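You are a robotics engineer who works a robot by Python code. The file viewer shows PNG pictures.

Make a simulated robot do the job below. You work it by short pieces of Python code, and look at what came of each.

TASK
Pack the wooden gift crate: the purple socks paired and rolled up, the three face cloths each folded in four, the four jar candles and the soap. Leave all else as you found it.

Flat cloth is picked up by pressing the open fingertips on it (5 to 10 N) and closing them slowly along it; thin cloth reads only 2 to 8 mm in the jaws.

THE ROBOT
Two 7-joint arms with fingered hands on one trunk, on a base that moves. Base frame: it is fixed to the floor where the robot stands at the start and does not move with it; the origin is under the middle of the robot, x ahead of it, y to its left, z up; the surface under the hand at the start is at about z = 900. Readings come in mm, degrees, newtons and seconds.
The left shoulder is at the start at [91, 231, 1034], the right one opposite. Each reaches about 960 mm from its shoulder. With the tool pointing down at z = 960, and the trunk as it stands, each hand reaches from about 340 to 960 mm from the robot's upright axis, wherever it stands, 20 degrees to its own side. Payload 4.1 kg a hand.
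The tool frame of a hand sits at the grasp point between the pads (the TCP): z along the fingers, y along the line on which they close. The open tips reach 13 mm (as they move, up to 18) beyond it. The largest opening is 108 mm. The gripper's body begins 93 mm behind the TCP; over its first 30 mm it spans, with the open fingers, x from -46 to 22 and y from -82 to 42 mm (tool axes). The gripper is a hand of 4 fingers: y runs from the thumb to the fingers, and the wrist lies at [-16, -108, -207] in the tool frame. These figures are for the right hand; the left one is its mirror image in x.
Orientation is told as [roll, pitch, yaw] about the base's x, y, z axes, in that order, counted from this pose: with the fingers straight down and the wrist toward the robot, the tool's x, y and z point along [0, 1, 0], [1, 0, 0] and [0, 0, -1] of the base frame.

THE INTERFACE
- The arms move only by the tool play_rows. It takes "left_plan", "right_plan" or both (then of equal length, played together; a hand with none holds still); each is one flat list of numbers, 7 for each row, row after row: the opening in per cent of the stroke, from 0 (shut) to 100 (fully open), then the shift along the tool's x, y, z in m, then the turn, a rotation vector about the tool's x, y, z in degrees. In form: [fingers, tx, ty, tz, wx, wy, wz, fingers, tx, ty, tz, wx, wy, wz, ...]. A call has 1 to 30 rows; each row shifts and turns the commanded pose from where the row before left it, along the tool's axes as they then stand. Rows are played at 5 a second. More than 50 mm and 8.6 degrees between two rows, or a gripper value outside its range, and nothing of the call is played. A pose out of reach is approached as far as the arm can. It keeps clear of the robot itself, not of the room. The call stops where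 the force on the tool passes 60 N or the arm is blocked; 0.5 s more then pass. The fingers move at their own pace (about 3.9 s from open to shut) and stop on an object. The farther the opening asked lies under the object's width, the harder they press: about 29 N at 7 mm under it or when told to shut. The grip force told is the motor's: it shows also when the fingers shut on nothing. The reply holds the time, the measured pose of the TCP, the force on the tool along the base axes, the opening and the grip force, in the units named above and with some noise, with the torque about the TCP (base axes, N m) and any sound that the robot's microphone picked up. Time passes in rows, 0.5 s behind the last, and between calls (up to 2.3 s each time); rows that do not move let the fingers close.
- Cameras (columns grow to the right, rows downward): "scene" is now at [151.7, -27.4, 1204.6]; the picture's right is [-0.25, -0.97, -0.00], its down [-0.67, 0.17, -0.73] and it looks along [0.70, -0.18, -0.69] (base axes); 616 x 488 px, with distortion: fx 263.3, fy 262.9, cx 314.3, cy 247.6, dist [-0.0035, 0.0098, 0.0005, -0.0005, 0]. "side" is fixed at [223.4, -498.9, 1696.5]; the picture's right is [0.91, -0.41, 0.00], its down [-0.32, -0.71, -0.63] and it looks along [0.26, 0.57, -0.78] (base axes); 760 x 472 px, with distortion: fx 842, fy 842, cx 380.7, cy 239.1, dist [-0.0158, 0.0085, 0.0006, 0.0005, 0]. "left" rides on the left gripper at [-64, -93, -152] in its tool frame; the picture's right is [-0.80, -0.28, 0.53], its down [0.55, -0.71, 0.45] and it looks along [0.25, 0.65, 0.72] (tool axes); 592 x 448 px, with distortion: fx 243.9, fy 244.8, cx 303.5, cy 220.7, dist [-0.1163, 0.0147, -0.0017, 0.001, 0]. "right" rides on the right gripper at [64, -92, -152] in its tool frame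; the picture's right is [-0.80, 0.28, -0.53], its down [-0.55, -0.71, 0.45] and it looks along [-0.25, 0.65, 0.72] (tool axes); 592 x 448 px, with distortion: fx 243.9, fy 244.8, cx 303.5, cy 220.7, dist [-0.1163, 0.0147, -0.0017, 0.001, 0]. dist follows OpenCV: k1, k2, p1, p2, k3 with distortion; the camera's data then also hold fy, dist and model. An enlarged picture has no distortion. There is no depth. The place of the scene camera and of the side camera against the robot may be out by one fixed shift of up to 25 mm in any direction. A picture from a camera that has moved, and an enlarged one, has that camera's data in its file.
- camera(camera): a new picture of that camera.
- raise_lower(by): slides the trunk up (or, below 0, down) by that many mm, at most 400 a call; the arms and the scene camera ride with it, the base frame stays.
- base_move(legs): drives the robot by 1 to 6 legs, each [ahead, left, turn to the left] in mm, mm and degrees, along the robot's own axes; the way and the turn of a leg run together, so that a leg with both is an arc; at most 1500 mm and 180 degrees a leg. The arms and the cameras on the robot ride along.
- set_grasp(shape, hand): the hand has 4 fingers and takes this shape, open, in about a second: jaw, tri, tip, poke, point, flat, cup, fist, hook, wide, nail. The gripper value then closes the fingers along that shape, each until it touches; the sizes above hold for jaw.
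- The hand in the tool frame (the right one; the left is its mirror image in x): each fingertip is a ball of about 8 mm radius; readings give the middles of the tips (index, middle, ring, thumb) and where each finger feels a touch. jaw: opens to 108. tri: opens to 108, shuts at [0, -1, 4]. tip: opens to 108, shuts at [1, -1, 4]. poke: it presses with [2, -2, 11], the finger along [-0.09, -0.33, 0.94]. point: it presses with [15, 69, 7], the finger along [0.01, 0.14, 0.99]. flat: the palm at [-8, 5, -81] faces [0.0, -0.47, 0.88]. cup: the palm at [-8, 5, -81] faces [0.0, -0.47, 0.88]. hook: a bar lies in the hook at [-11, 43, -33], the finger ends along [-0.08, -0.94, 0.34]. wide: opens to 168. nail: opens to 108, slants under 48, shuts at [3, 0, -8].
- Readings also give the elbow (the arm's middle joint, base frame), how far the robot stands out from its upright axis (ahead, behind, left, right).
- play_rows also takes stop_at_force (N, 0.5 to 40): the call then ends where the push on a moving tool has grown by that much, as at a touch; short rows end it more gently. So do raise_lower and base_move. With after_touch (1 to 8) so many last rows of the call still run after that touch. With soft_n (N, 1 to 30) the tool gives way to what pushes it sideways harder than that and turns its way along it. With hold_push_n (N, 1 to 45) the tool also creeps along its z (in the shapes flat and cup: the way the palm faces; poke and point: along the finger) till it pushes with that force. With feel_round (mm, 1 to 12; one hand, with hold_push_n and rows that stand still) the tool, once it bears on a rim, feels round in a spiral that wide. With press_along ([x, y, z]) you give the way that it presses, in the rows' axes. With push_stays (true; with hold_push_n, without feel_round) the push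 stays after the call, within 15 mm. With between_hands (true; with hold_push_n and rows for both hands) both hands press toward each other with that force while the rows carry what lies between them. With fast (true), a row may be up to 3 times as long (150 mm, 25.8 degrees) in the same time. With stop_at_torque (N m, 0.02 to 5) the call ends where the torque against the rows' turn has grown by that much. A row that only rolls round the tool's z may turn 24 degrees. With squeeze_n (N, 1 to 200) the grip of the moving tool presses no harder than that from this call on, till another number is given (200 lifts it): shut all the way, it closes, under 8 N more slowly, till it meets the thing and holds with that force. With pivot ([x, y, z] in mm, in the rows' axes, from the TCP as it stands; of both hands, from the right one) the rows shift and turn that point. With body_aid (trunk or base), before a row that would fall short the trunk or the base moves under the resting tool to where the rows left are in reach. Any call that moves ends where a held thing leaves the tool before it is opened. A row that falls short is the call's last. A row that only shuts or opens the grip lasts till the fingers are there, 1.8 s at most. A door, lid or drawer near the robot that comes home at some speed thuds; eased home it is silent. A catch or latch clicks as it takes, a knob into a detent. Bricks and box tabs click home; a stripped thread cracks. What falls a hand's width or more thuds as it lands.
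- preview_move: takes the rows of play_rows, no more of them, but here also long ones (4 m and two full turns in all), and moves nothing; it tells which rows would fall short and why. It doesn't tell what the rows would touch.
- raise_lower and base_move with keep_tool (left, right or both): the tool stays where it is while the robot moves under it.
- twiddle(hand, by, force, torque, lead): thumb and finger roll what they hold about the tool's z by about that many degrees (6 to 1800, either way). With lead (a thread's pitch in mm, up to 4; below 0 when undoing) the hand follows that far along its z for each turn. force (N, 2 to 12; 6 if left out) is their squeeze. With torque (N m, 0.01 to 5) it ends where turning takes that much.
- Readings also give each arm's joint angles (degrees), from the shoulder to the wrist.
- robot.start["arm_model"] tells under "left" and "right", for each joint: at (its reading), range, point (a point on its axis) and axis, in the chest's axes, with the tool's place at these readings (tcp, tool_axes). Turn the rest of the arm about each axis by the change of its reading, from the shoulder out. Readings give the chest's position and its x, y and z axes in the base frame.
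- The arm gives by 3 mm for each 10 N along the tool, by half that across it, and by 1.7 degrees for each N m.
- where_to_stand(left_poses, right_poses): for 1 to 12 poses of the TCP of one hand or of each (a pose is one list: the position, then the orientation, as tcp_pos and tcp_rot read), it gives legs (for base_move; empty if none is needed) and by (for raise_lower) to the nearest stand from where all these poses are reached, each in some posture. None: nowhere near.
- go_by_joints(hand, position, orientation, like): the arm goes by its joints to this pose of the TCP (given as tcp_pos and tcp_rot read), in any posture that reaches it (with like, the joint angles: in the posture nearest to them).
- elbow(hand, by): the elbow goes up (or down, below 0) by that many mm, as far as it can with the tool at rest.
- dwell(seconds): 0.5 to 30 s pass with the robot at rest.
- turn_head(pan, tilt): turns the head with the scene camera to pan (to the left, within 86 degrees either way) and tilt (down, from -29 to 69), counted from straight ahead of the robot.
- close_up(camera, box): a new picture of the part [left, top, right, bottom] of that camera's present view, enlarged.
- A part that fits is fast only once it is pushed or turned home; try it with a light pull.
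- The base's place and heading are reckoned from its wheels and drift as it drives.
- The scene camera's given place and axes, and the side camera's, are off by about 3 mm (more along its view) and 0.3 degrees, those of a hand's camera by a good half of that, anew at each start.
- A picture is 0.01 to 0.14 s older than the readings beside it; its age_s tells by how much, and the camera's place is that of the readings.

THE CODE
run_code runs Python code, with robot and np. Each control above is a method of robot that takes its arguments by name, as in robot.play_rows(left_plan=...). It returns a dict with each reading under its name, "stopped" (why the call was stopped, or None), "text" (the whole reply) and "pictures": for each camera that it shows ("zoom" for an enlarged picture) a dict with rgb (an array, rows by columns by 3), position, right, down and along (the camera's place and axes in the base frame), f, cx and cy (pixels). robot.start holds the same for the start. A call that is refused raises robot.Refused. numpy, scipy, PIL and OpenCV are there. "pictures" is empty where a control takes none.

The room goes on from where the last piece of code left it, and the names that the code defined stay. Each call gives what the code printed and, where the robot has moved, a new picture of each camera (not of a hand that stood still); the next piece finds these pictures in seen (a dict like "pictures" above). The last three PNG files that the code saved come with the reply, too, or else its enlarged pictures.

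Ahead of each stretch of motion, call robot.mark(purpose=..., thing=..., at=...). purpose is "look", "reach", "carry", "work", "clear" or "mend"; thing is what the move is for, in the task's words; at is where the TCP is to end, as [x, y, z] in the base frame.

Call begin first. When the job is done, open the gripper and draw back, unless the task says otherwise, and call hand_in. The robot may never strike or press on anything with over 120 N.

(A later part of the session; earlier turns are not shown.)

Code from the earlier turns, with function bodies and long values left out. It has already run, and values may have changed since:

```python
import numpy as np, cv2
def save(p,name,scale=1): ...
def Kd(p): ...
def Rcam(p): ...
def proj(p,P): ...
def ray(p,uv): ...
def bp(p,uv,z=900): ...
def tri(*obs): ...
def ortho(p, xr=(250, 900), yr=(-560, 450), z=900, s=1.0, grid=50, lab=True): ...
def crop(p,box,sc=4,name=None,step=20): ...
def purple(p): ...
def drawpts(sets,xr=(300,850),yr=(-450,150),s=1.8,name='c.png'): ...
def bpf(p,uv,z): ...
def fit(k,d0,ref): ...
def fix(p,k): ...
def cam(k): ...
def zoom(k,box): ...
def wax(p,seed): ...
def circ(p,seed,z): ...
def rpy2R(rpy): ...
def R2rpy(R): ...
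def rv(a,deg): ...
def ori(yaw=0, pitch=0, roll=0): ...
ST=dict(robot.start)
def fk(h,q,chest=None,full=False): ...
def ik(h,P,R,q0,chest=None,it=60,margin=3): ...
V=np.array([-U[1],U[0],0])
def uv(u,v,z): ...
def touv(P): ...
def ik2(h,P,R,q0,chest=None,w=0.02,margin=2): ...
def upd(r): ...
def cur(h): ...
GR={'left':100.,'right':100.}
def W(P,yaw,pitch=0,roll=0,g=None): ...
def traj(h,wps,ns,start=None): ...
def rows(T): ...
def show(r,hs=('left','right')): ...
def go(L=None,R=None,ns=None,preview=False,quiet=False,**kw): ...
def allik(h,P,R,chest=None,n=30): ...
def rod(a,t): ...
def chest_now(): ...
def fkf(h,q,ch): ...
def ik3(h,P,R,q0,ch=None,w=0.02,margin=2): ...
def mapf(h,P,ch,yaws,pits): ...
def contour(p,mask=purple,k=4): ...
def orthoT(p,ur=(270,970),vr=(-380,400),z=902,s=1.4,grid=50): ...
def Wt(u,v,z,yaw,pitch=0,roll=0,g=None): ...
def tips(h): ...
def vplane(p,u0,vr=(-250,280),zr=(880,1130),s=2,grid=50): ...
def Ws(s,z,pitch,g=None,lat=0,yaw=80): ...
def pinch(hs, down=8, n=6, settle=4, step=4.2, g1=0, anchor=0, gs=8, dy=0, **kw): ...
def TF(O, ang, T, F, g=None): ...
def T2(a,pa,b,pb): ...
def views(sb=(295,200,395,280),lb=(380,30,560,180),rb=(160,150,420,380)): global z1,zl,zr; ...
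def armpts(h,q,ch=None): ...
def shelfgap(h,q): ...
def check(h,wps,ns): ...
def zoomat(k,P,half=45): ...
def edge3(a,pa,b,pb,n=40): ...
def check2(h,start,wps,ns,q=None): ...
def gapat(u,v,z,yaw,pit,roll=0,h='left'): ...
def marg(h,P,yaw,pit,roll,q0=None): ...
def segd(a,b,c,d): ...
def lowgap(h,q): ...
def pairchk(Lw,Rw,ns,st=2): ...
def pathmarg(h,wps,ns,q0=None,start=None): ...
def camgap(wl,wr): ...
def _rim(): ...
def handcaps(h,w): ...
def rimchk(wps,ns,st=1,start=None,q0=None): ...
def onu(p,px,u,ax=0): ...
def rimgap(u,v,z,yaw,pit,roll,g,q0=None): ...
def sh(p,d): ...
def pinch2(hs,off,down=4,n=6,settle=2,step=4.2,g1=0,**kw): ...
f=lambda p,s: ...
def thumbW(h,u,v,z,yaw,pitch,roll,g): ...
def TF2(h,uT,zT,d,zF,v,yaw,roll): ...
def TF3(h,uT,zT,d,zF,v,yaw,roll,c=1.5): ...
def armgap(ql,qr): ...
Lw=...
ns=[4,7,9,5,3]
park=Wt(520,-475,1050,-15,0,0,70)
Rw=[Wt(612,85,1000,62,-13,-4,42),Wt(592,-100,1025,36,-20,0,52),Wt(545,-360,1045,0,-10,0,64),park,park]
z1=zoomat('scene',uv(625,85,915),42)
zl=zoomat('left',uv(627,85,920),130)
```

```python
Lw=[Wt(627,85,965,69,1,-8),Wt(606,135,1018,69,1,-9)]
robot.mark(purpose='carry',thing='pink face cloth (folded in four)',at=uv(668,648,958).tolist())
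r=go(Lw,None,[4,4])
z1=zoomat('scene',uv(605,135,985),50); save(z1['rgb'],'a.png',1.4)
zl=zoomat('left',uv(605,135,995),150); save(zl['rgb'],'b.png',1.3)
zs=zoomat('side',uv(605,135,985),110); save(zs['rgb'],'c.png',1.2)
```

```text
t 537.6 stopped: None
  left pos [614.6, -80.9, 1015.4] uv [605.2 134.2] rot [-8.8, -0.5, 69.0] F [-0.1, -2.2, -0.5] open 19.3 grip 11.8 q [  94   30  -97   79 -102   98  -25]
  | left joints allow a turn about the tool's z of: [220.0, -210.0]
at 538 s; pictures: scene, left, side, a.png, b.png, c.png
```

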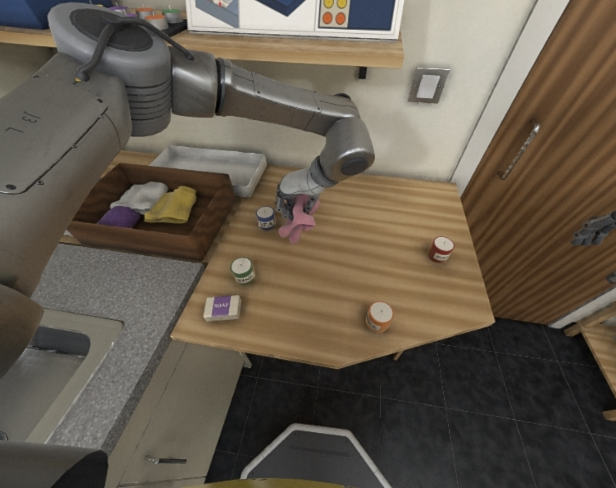

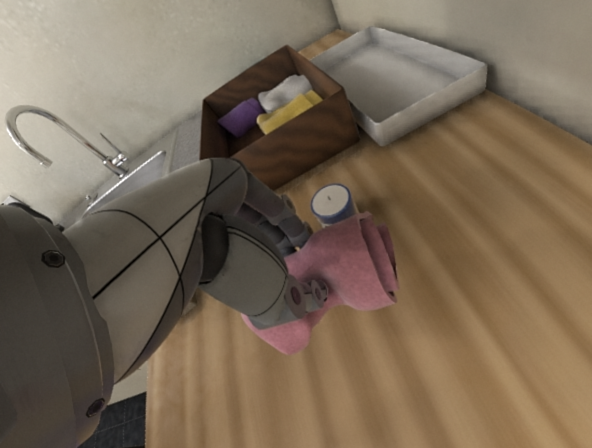

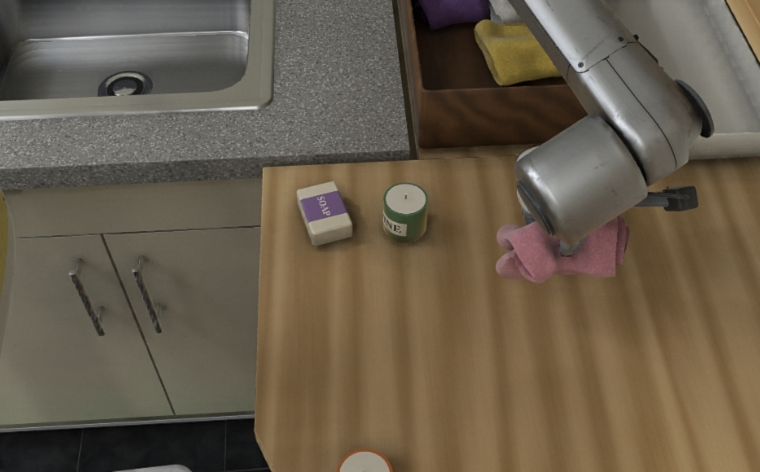

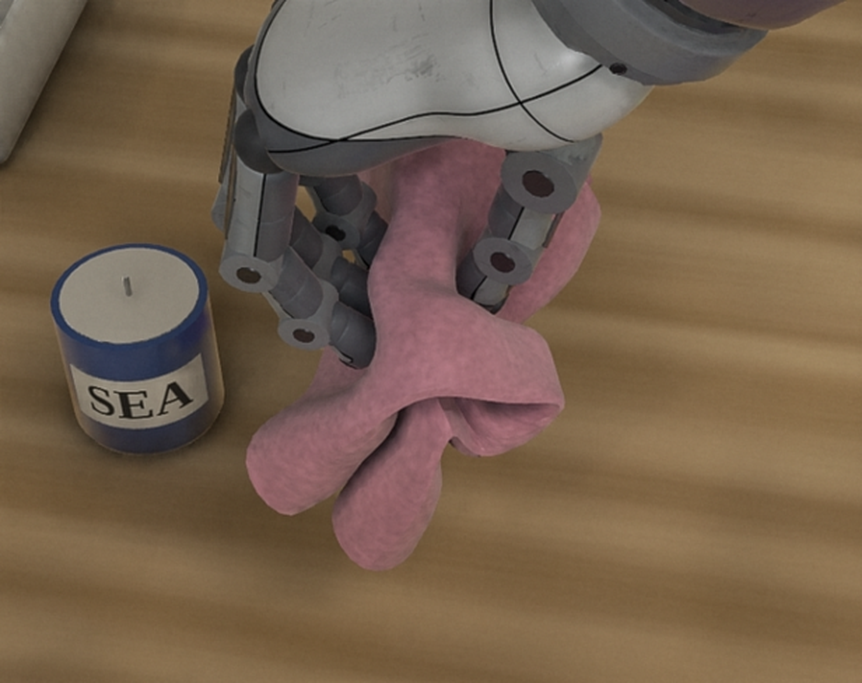

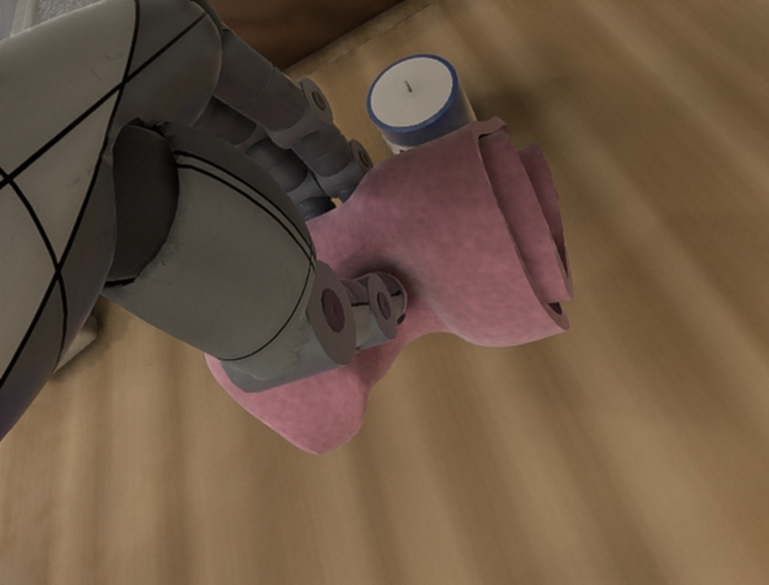

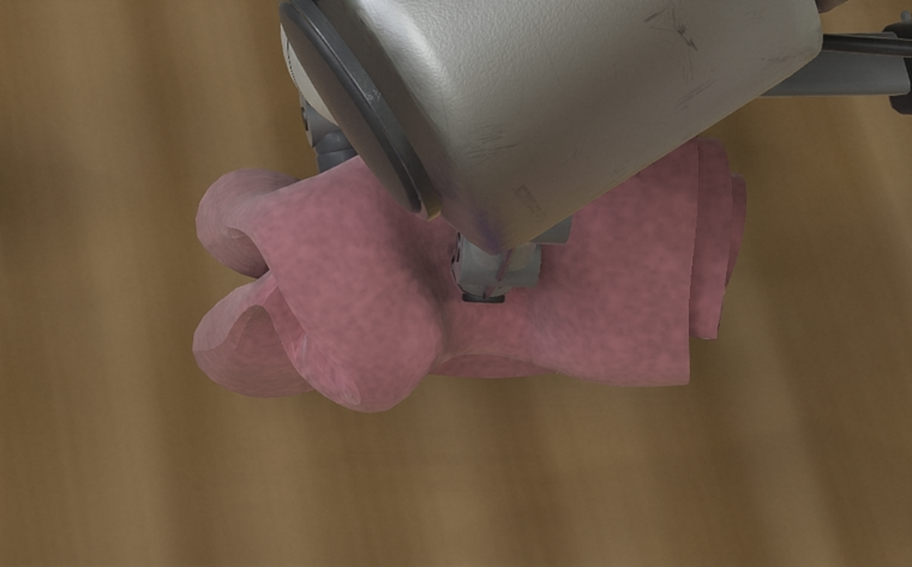

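```python
Lw=[Wt(568,240,1062,69,1,-10),Wt(570,400,1076,69,1,-12),Wt(618,570,1048,69,1,-13),Wt(662,682,1016,70,1,-12)]
ns=[5,6,6,6]
check('left',Lw,ns); rimchk(Lw,ns,st=2); print(pathmarg('left',Lw,ns))
go(Lw,None,ns,preview=True)
```

```text
left shelf/wall gap [30, 30, 42, 58, 64, 65, 65, 58, 49, 41, 34, 32, 32]
rim gap [204, 183, 147, 108, 72, 59, 67, 84, 93, 104, 76, 41]
(18, 45, [79.0, 68.0, -101.0, 49.0, -105.0, 60.0, -80.0])
left max step 32.0 max turn 0.4
every row is in reach
left fingertips at the last pose, as now bent (base frame): [[869.0, 428.0, 1016.0], [853.0, 435.0, 1012.0], [835.0, 438.0, 1011.0], [851.0, 402.0, 1015.0]]
at 538 s; pictures: scene, side
```

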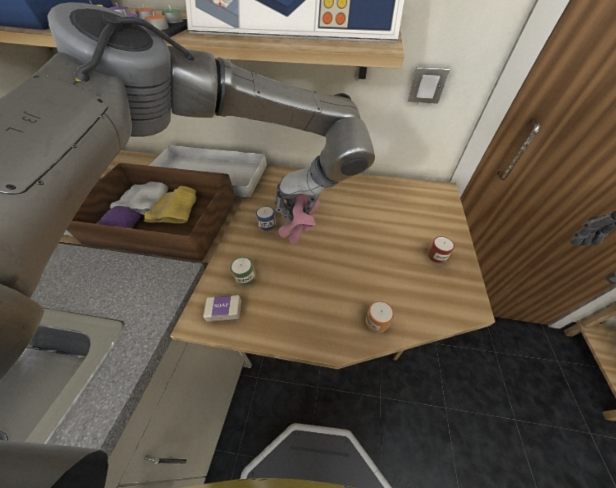

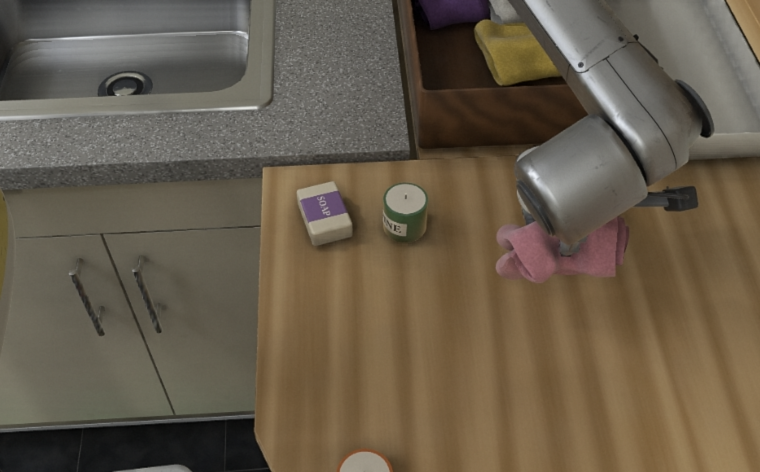

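```python
r=go(Lw,None,ns)
z1=zoomat('scene',uv(660,670,975),45); save(z1['rgb'],'a.png',1.4)
zl=zoomat('left',uv(660,675,975),150); save(zl['rgb'],'b.png',1.4)
```

```text
t 543.9 stopped: None
  left pos [856.0, 415.0, 1017.2] uv [662.4 682.7] rot [-12.1, -1.2, 70.1] F [-0.6, -1.5, 0.4] open 19.3 grip 12.3 q [  79   68 -100   50 -107   61  -79]
  | left joints allow a turn about the tool's z of: [50.0, -40.0]
at 544 s; pictures: scene, left, side, a.png, b.png
```

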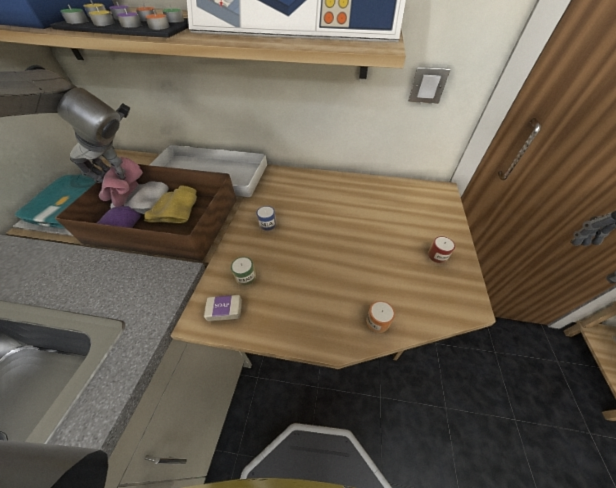

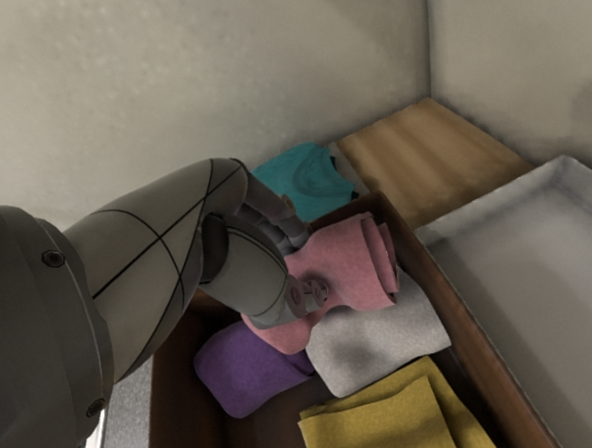

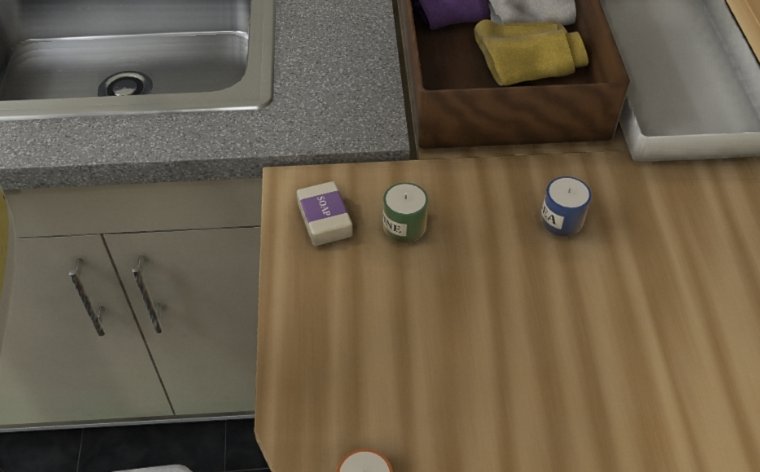

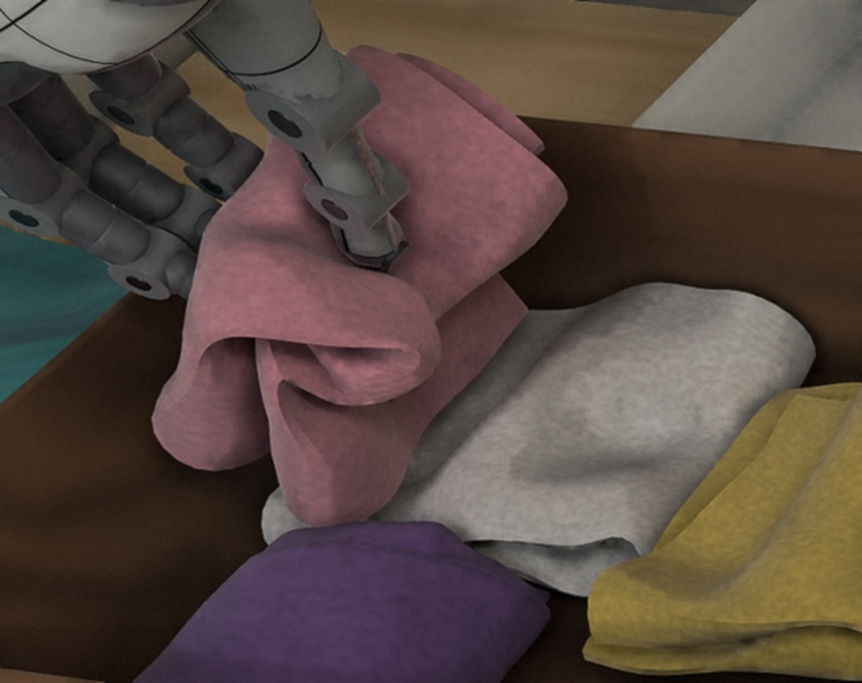

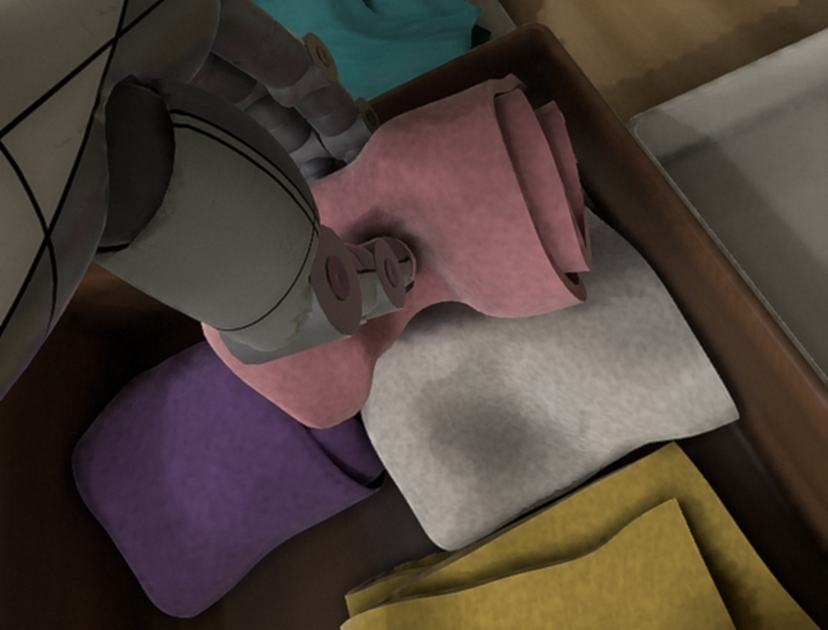

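```python
for nm,px,us in (('far low corner',(527,312),(720,730)),('near low',(330,522),(600,610))):
    print(nm,[onu(z1,np.array(px)/1.4,u).tolist() for u in us])
Lw=[Wt(668,679,995,70,1,-11),Wt(670,657,977,70,1,-10),Wt(670,636,966,70,1,-9)]
ns=[3,3,4]
check('left',Lw,ns); rimchk(Lw,ns,st=2)
robot.mark(purpose='carry',thing='pink face cloth (folded in four)',at=uv(670,636,958).tolist())
r=go(Lw,None,ns)
z1=zoomat('scene',uv(665,645,955),45); save(z1['rgb'],'a.png',1.4)
zl=zoomat('left',uv(668,640,950),150); save(zl['rgb'],'b.png',1.4)
```

```text
far low corner [[720.0, 695.0, 941.0], [730.0, 707.0, 932.0]]
near low [[600.0, 677.0, 954.0], [610.0, 691.0, 943.0]]
left shelf/wall gap [32, 34, 39, 42, 45, 46, 46]
rim gap [35, 31, 30, 40, 52, 59]
t 546.5 stopped: None
  left pos [846.4, 368.1, 966.7] uv [669.5 635.4] rot [-9.0, -1.0, 69.9] F [0.8, 1.4, 0.9] open 16.4 grip 11.9 q [  77   62 -101   50 -108   63  -75]
  | left joints allow a turn about the tool's z of: [60.0, -30.0]
at 547 s; pictures: scene, left, side, a.png, b.png
```

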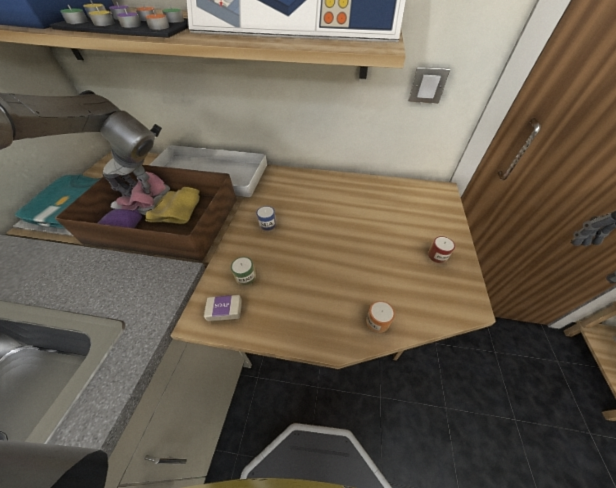

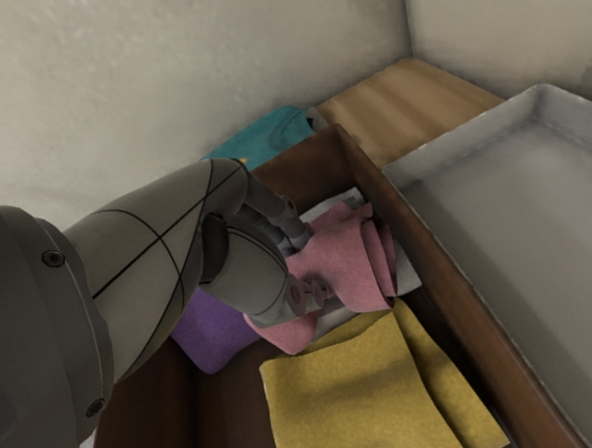

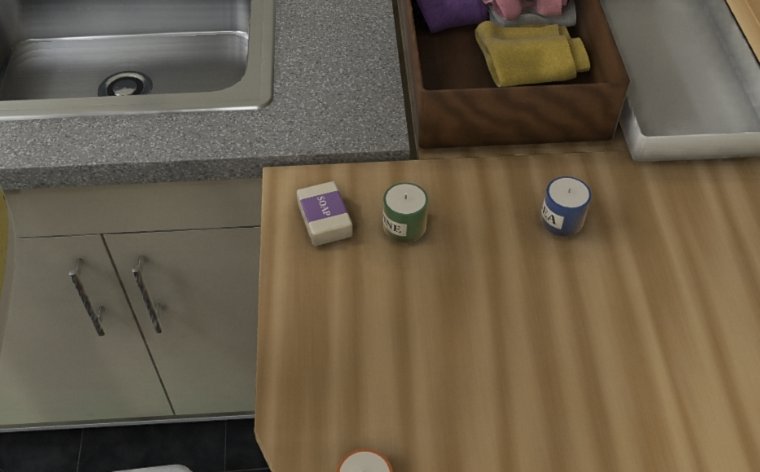

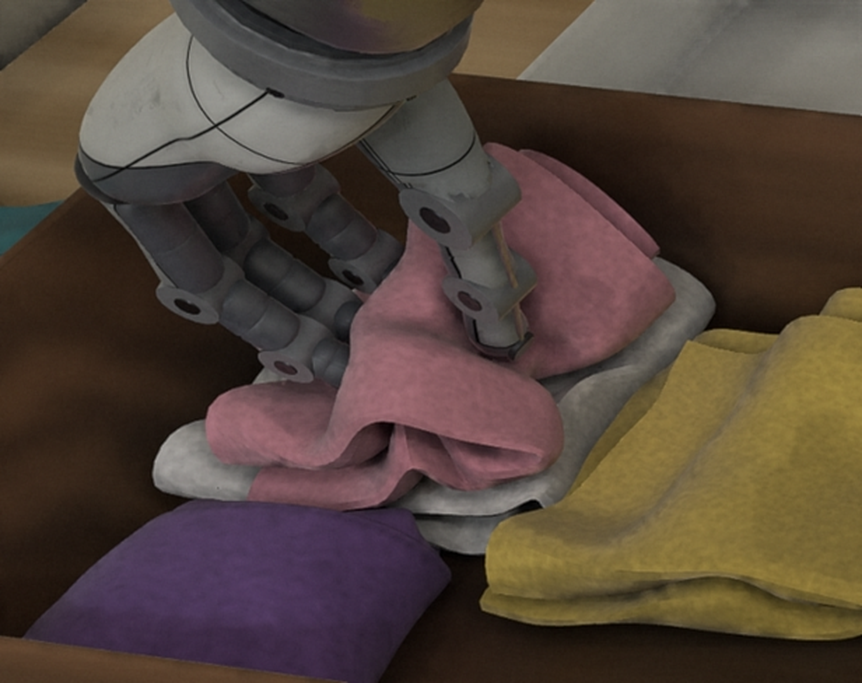

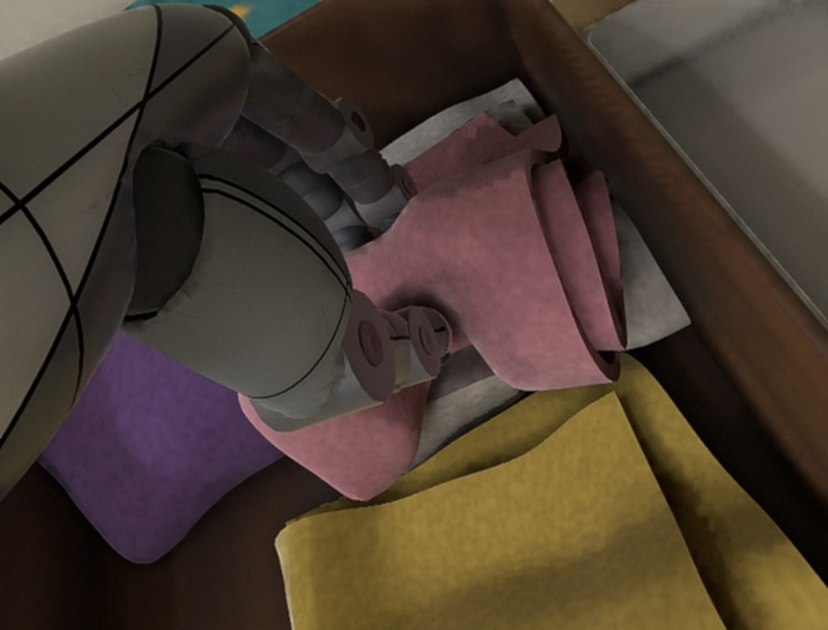

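```python
robot.mark(purpose='clear',thing='pink face cloth (folded in four)',at=uv(660,640,1010).tolist())
Rm=rpy2R(ST['left_tcp_rot']); dn_=Rm.T@np.array([0,0,-0.004]); sv_=Rm.T@(V*0.0006)
pp=[[12,*dn_,0,0,0]]*2+[[g,*sv_,0,0,0] for g in np.linspace(16,68,13)]+[[68,0,0,0,0,0,0]]*1
r=upd(robot.play_rows(left_plan=np.array(pp,float).ravel().tolist(),hold_push_n=3)); GR['left']=68.; show(r,('left',))
z1=zoomat('scene',uv(665,645,945),45); save(z1['rgb'],'a.png',1.4)
zl=zoomat('left',uv(668,640,945),150); save(zl['rgb'],'b.png',1.4)
print(tips('left'))
```

```text
t 551.7 stopped: None
  left pos [850.1, 374.8, 955.1] uv [670.6 642.9] rot [-8.9, -1.0, 70.0] F [0.3, -0.4, 0.9] open 74.3 grip 0.0 q [  76   61 -100   47 -108   61  -76]
  | left joints allow a turn about the tool's z of: [60.0, -30.0]
[[680.9 686.8 952.3]
 [661.6 687.7 950.4]
 [642.7 686.8 951.9]
 [666.2 599.1 950.8]]
at 552 s; pictures: scene, left, side, a.png, b.png
```

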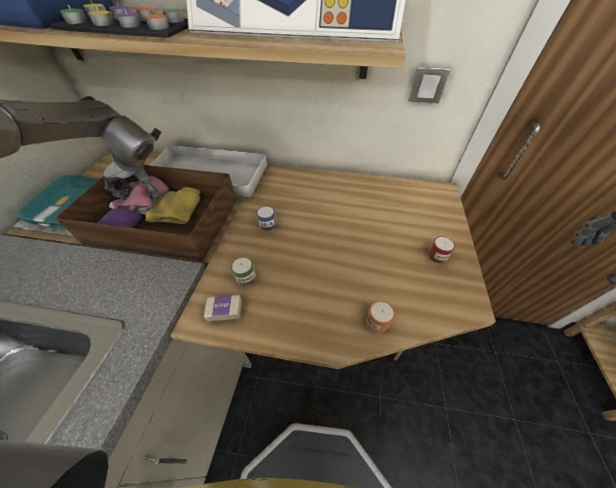

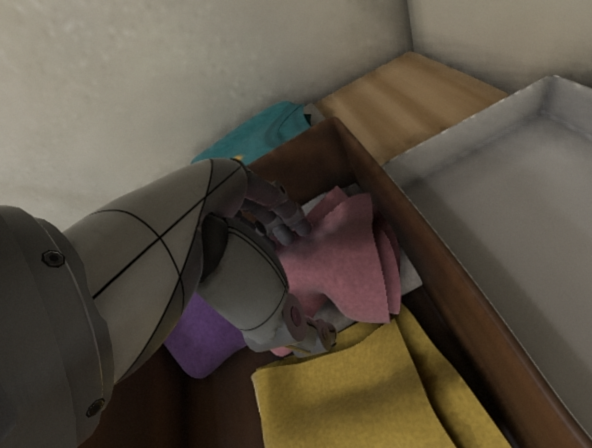

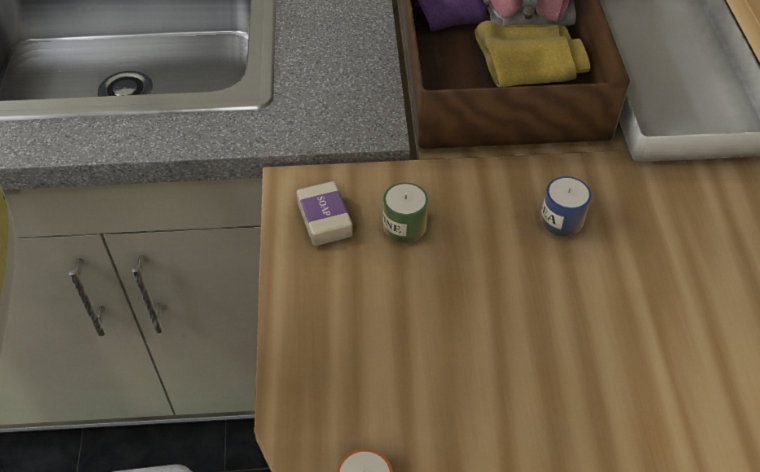

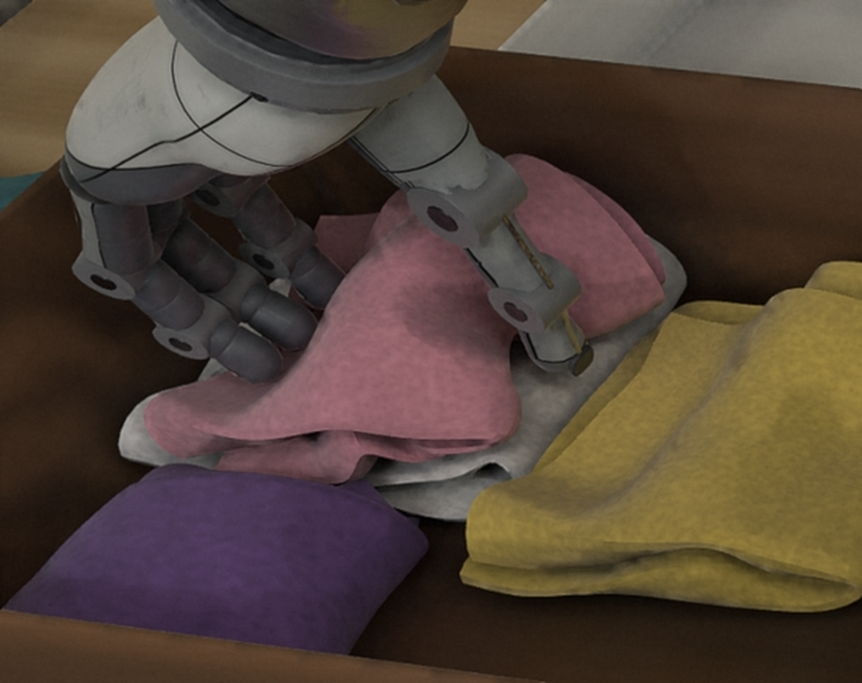

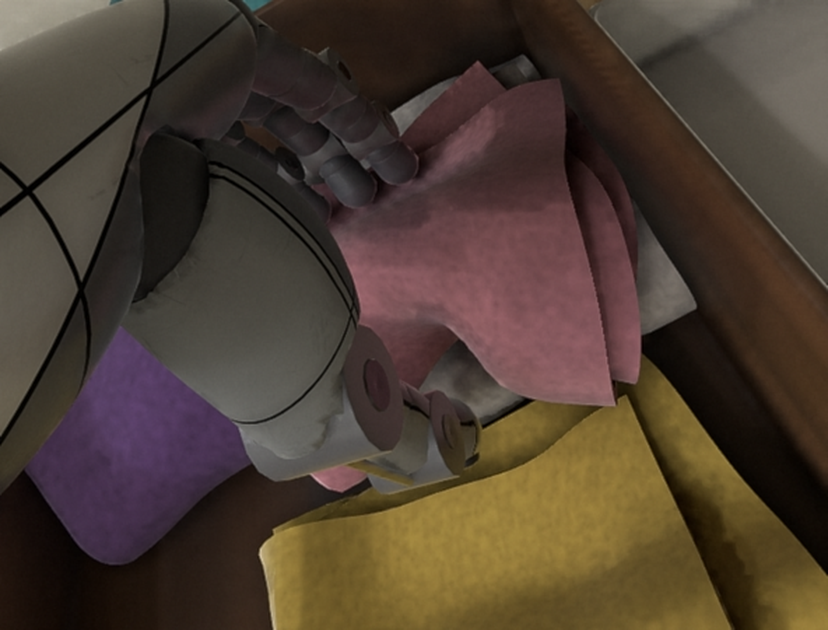

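```python
zs=zoomat('side',uv(665,620,945),85); save(zs['rgb'],'a.png',1.3)
print('far right corner top',T2(z1,f((663,300),1.4),zl,f((615,403),1.4)))
print('far left corner top?',T2(z1,f((520,155),1.4),zl,f((560,80),1.4)))
print('far left corner 2',T2(z1,f((320,215),1.4),zl,f((478,62),1.4)))
print('near right',T2(z1,f((515,435),1.4),zl,f((335,490),1.4)))
print('waist',T2(z1,f((515,340),1.4),zl,f((452,332),1.4)))
z5=zoomat('scene',uv(665,650,950),30); save(z5['rgb'],'b.png',1.6)
zl5=zoomat('left',uv(690,635,950),90); save(zl5['rgb'],'c.png',1.6)
```

```text
far right corner top ([707.1, 590.2, 936.7], [2.0, 2.0])
far left corner top? ([742.5, 661.1, 964.8], [8.8, 8.8])
far left corner 2 ([723.4, 721.9, 942.3], [1.7, 1.7])
near right ([628.3, 595.4, 944.8], [0.5, 0.5])
waist ([674.7, 624.0, 941.2], [0.1, 0.1])
at 552 s; pictures: a.png, b.png, c.png
```

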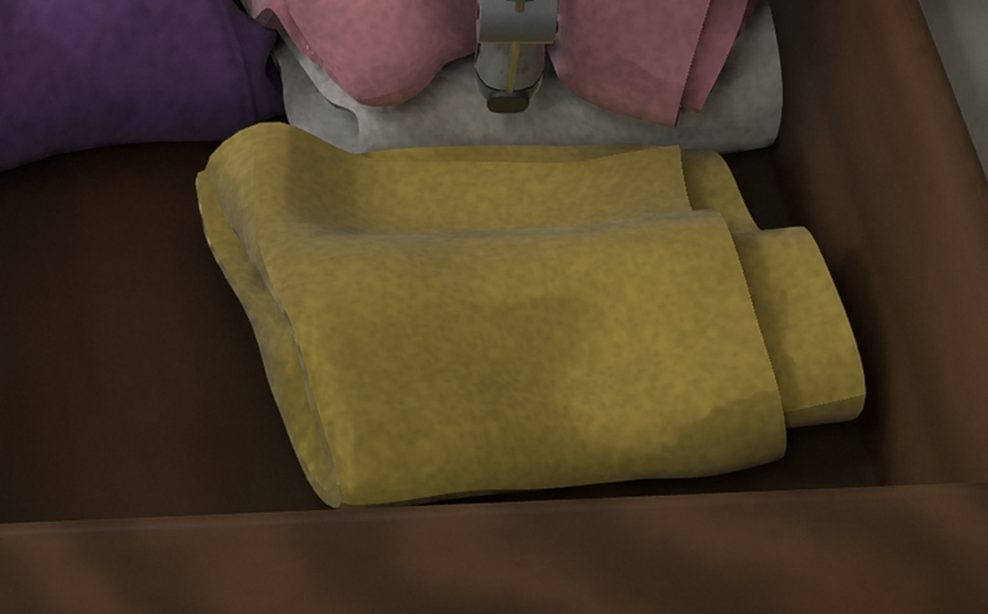

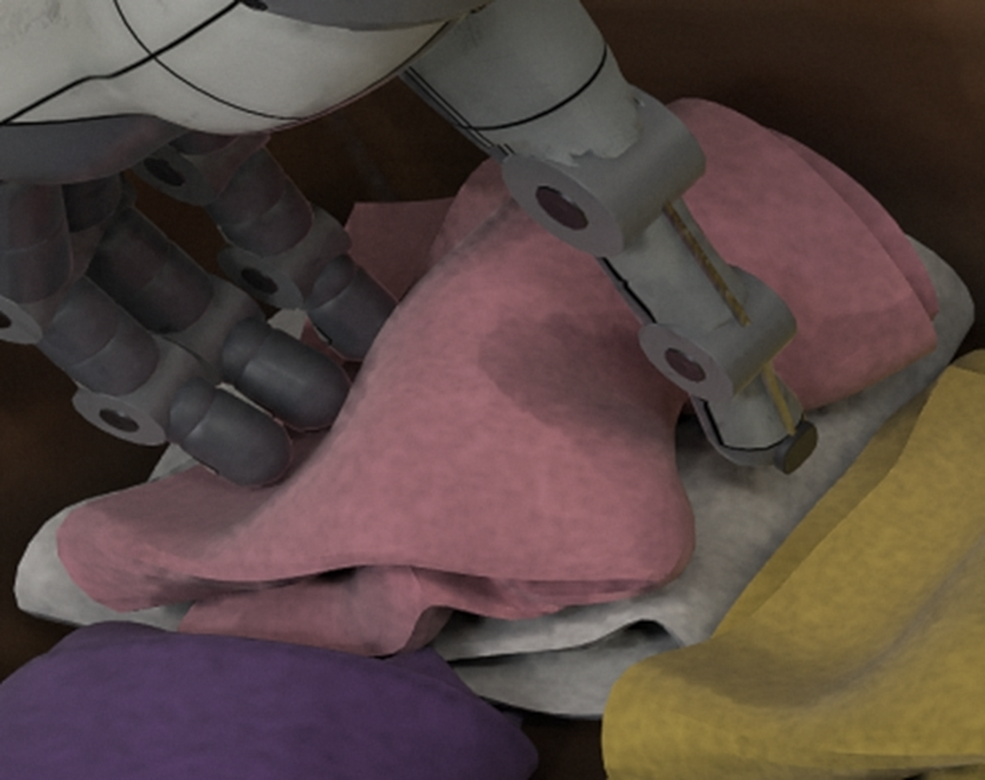

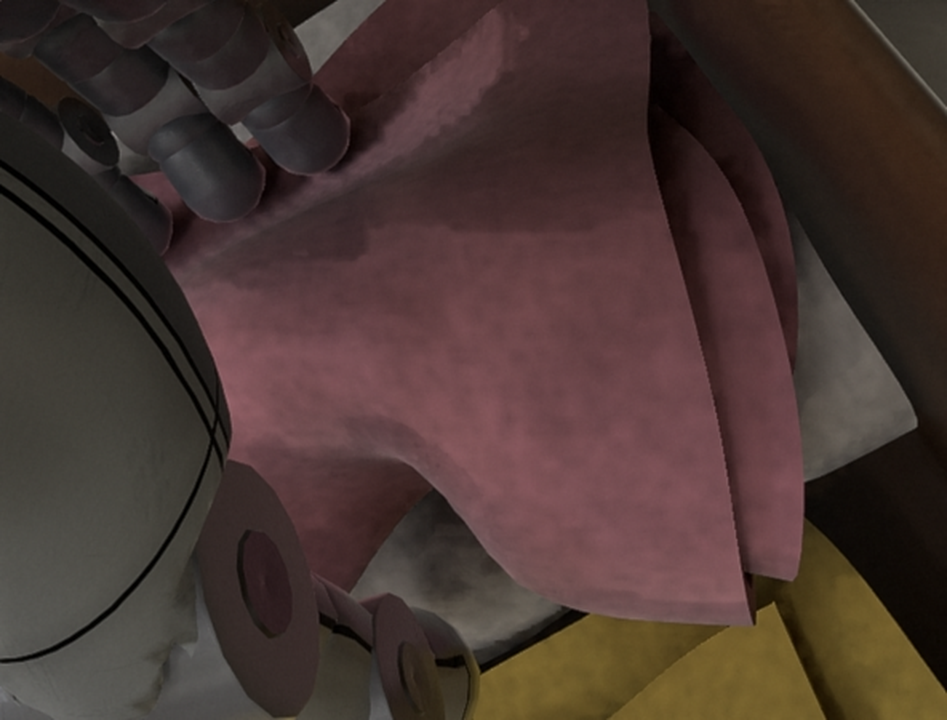

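```python
Lw=[Wt(670,645,985,70,0,-10,64),Wt(670,664,996,70,0,-10,28)]
ns=[3,8]
check('left',Lw,ns); rimchk(Lw,ns,st=2)
robot.mark(purpose='mend',thing='pink face cloth (smooth the packet flat)',at=uv(670,664,955).tolist())
r=go(Lw,None,ns)
z5=zoomat('scene',uv(665,650,955),34); save(z5['rgb'],'a.png',1.6)
zl5=zoomat('left',uv(675,645,950),125); save(zl5['rgb'],'b.png',1.6); print(tips('left'))
```

```text
left shelf/wall gap [56, 41, 33, 31, 31, 30, 30]
rim gap [34, 35, 38, 38, 38, 37]
t 554.8 stopped: None
  left pos [856.3, 395.0, 995.4] uv [669.6 664.1] rot [-10.2, -0.1, 70.0] F [0.4, -2.5, -1.4] open 28.4 grip 0.1 q [  78   65  -99   47 -106   62  -80]
  | left joints allow a turn about the tool's z of: [60.0, -30.0]
[[679.  686.  993. ]
 [660.4 685.6 989.4]
 [642.8 687.7 990.7]
 [669.6 640.4 991.7]]
at 555 s; pictures: scene, left, side, a.png, b.png
```

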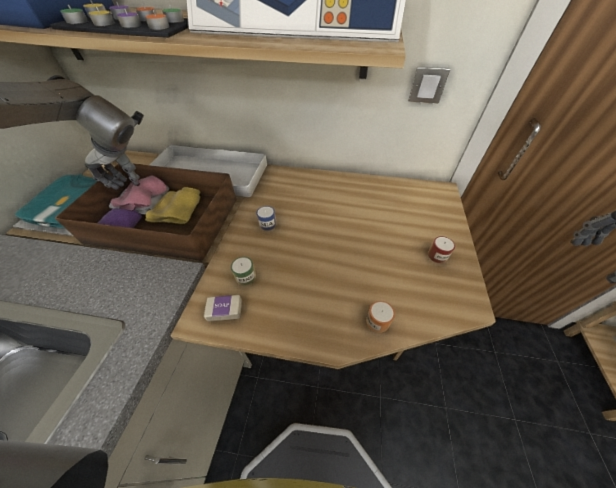

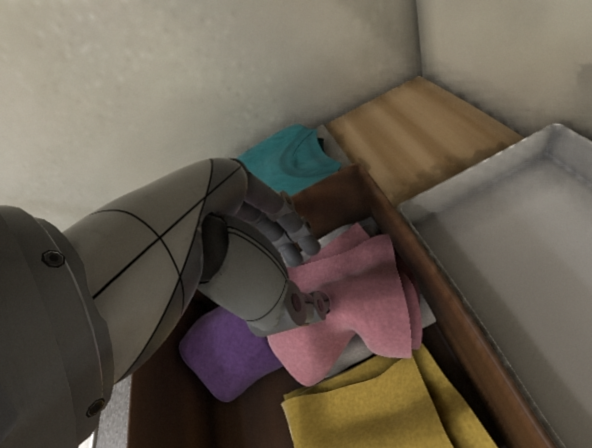

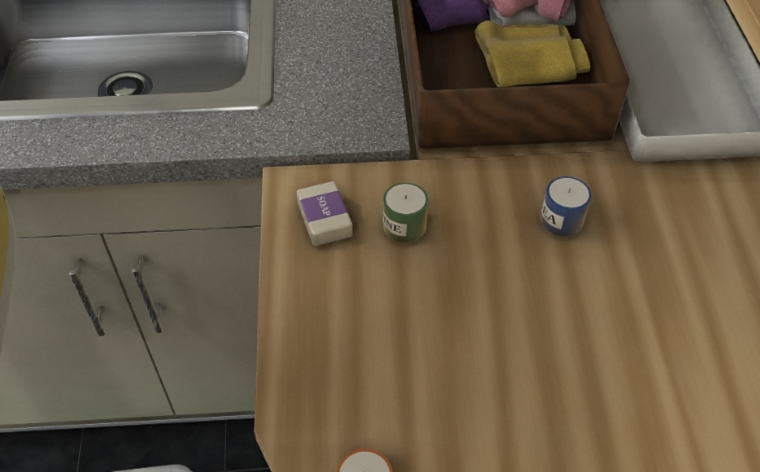

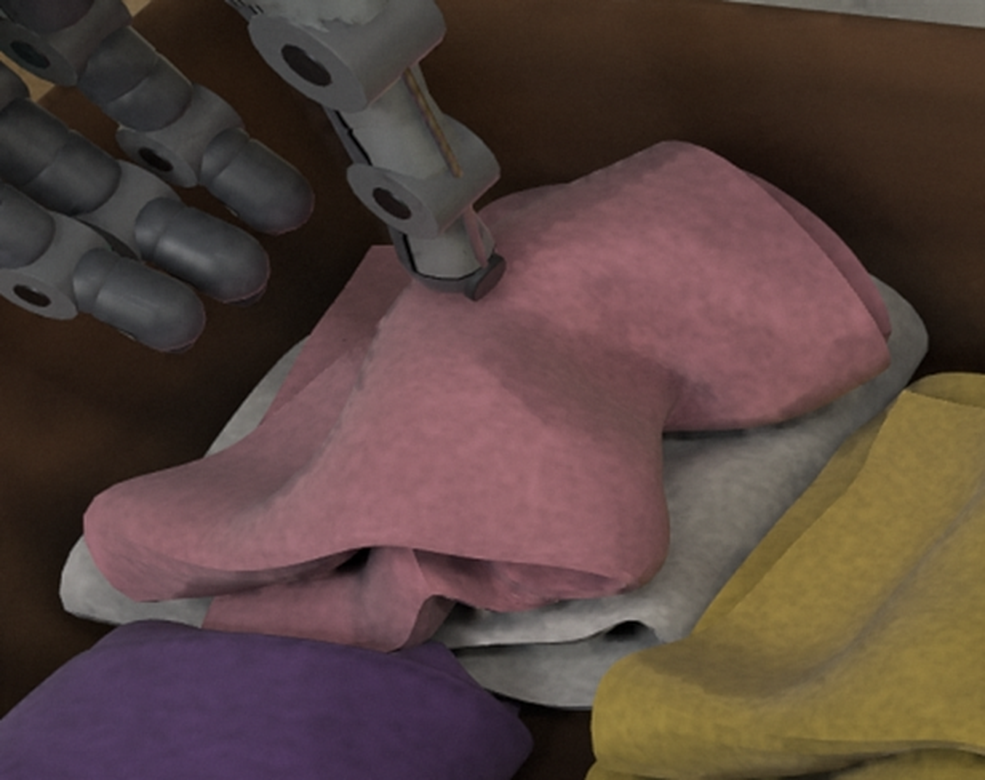

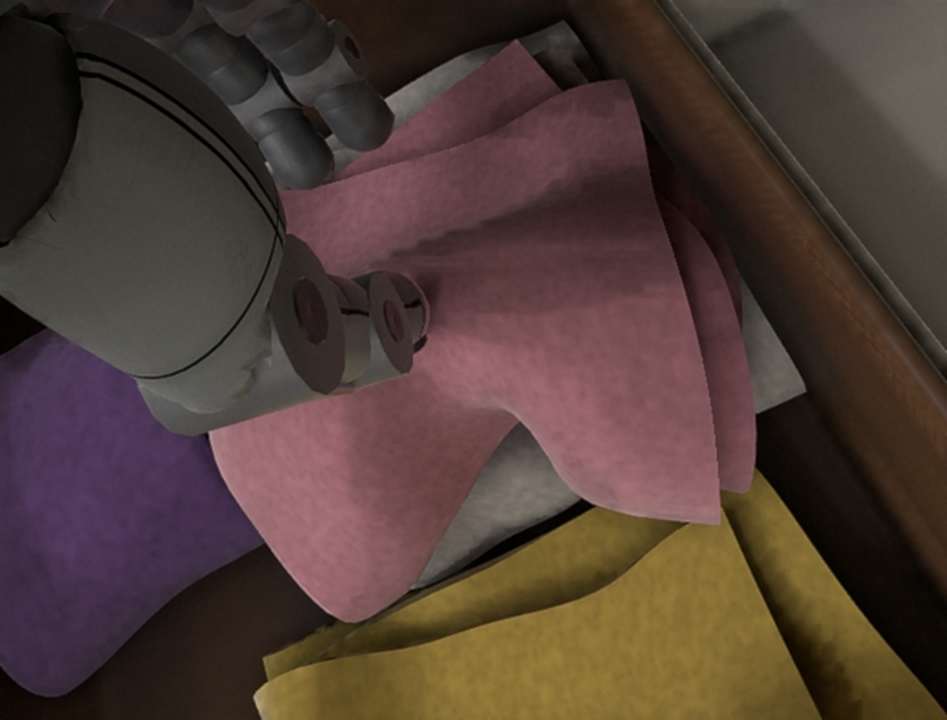

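```python
Rm=rpy2R(ST['left_tcp_rot']); dn_=Rm.T@np.array([0,0,-0.009])
g0=GR['left']
pp=[[g0,*dn_,0,0,0]]*4+[[g0,0,0,0,0,0,0]]*4
r=upd(robot.play_rows(left_plan=np.array(pp,float).ravel().tolist(),hold_push_n=5)); show(r,('left',))
z5=zoomat('scene',uv(665,650,950),34); save(z5['rgb'],'a.png',1.6)
zl5=zoomat('left',uv(675,645,945),135); save(zl5['rgb'],'b.png',1.6); print(tips('left'),r.get('left_touch'))
```

```text
t 556.7 stopped: None
  left pos [856.2, 395.3, 962.6] uv [669.4 664.3] rot [-10.2, -0.1, 70.0] F [0.7, -0.3, 2.2] open 31.7 grip 0.0 q [  75   63  -99   45 -106   59  -79]
  | left_mean force: [1.37, -0.82, 1.7] | right_mean force: [-1.4, 2.06, -1.77] | left joints allow a turn about the tool's z of: [50.0, -30.0]
[[678.6 687.2 960.3]
 [660.2 687.6 956.4]
 [642.6 687.9 957.9]
 [669.4 640.7 959.8]] None
at 558 s; pictures: scene, left, side, a.png, b.png
```

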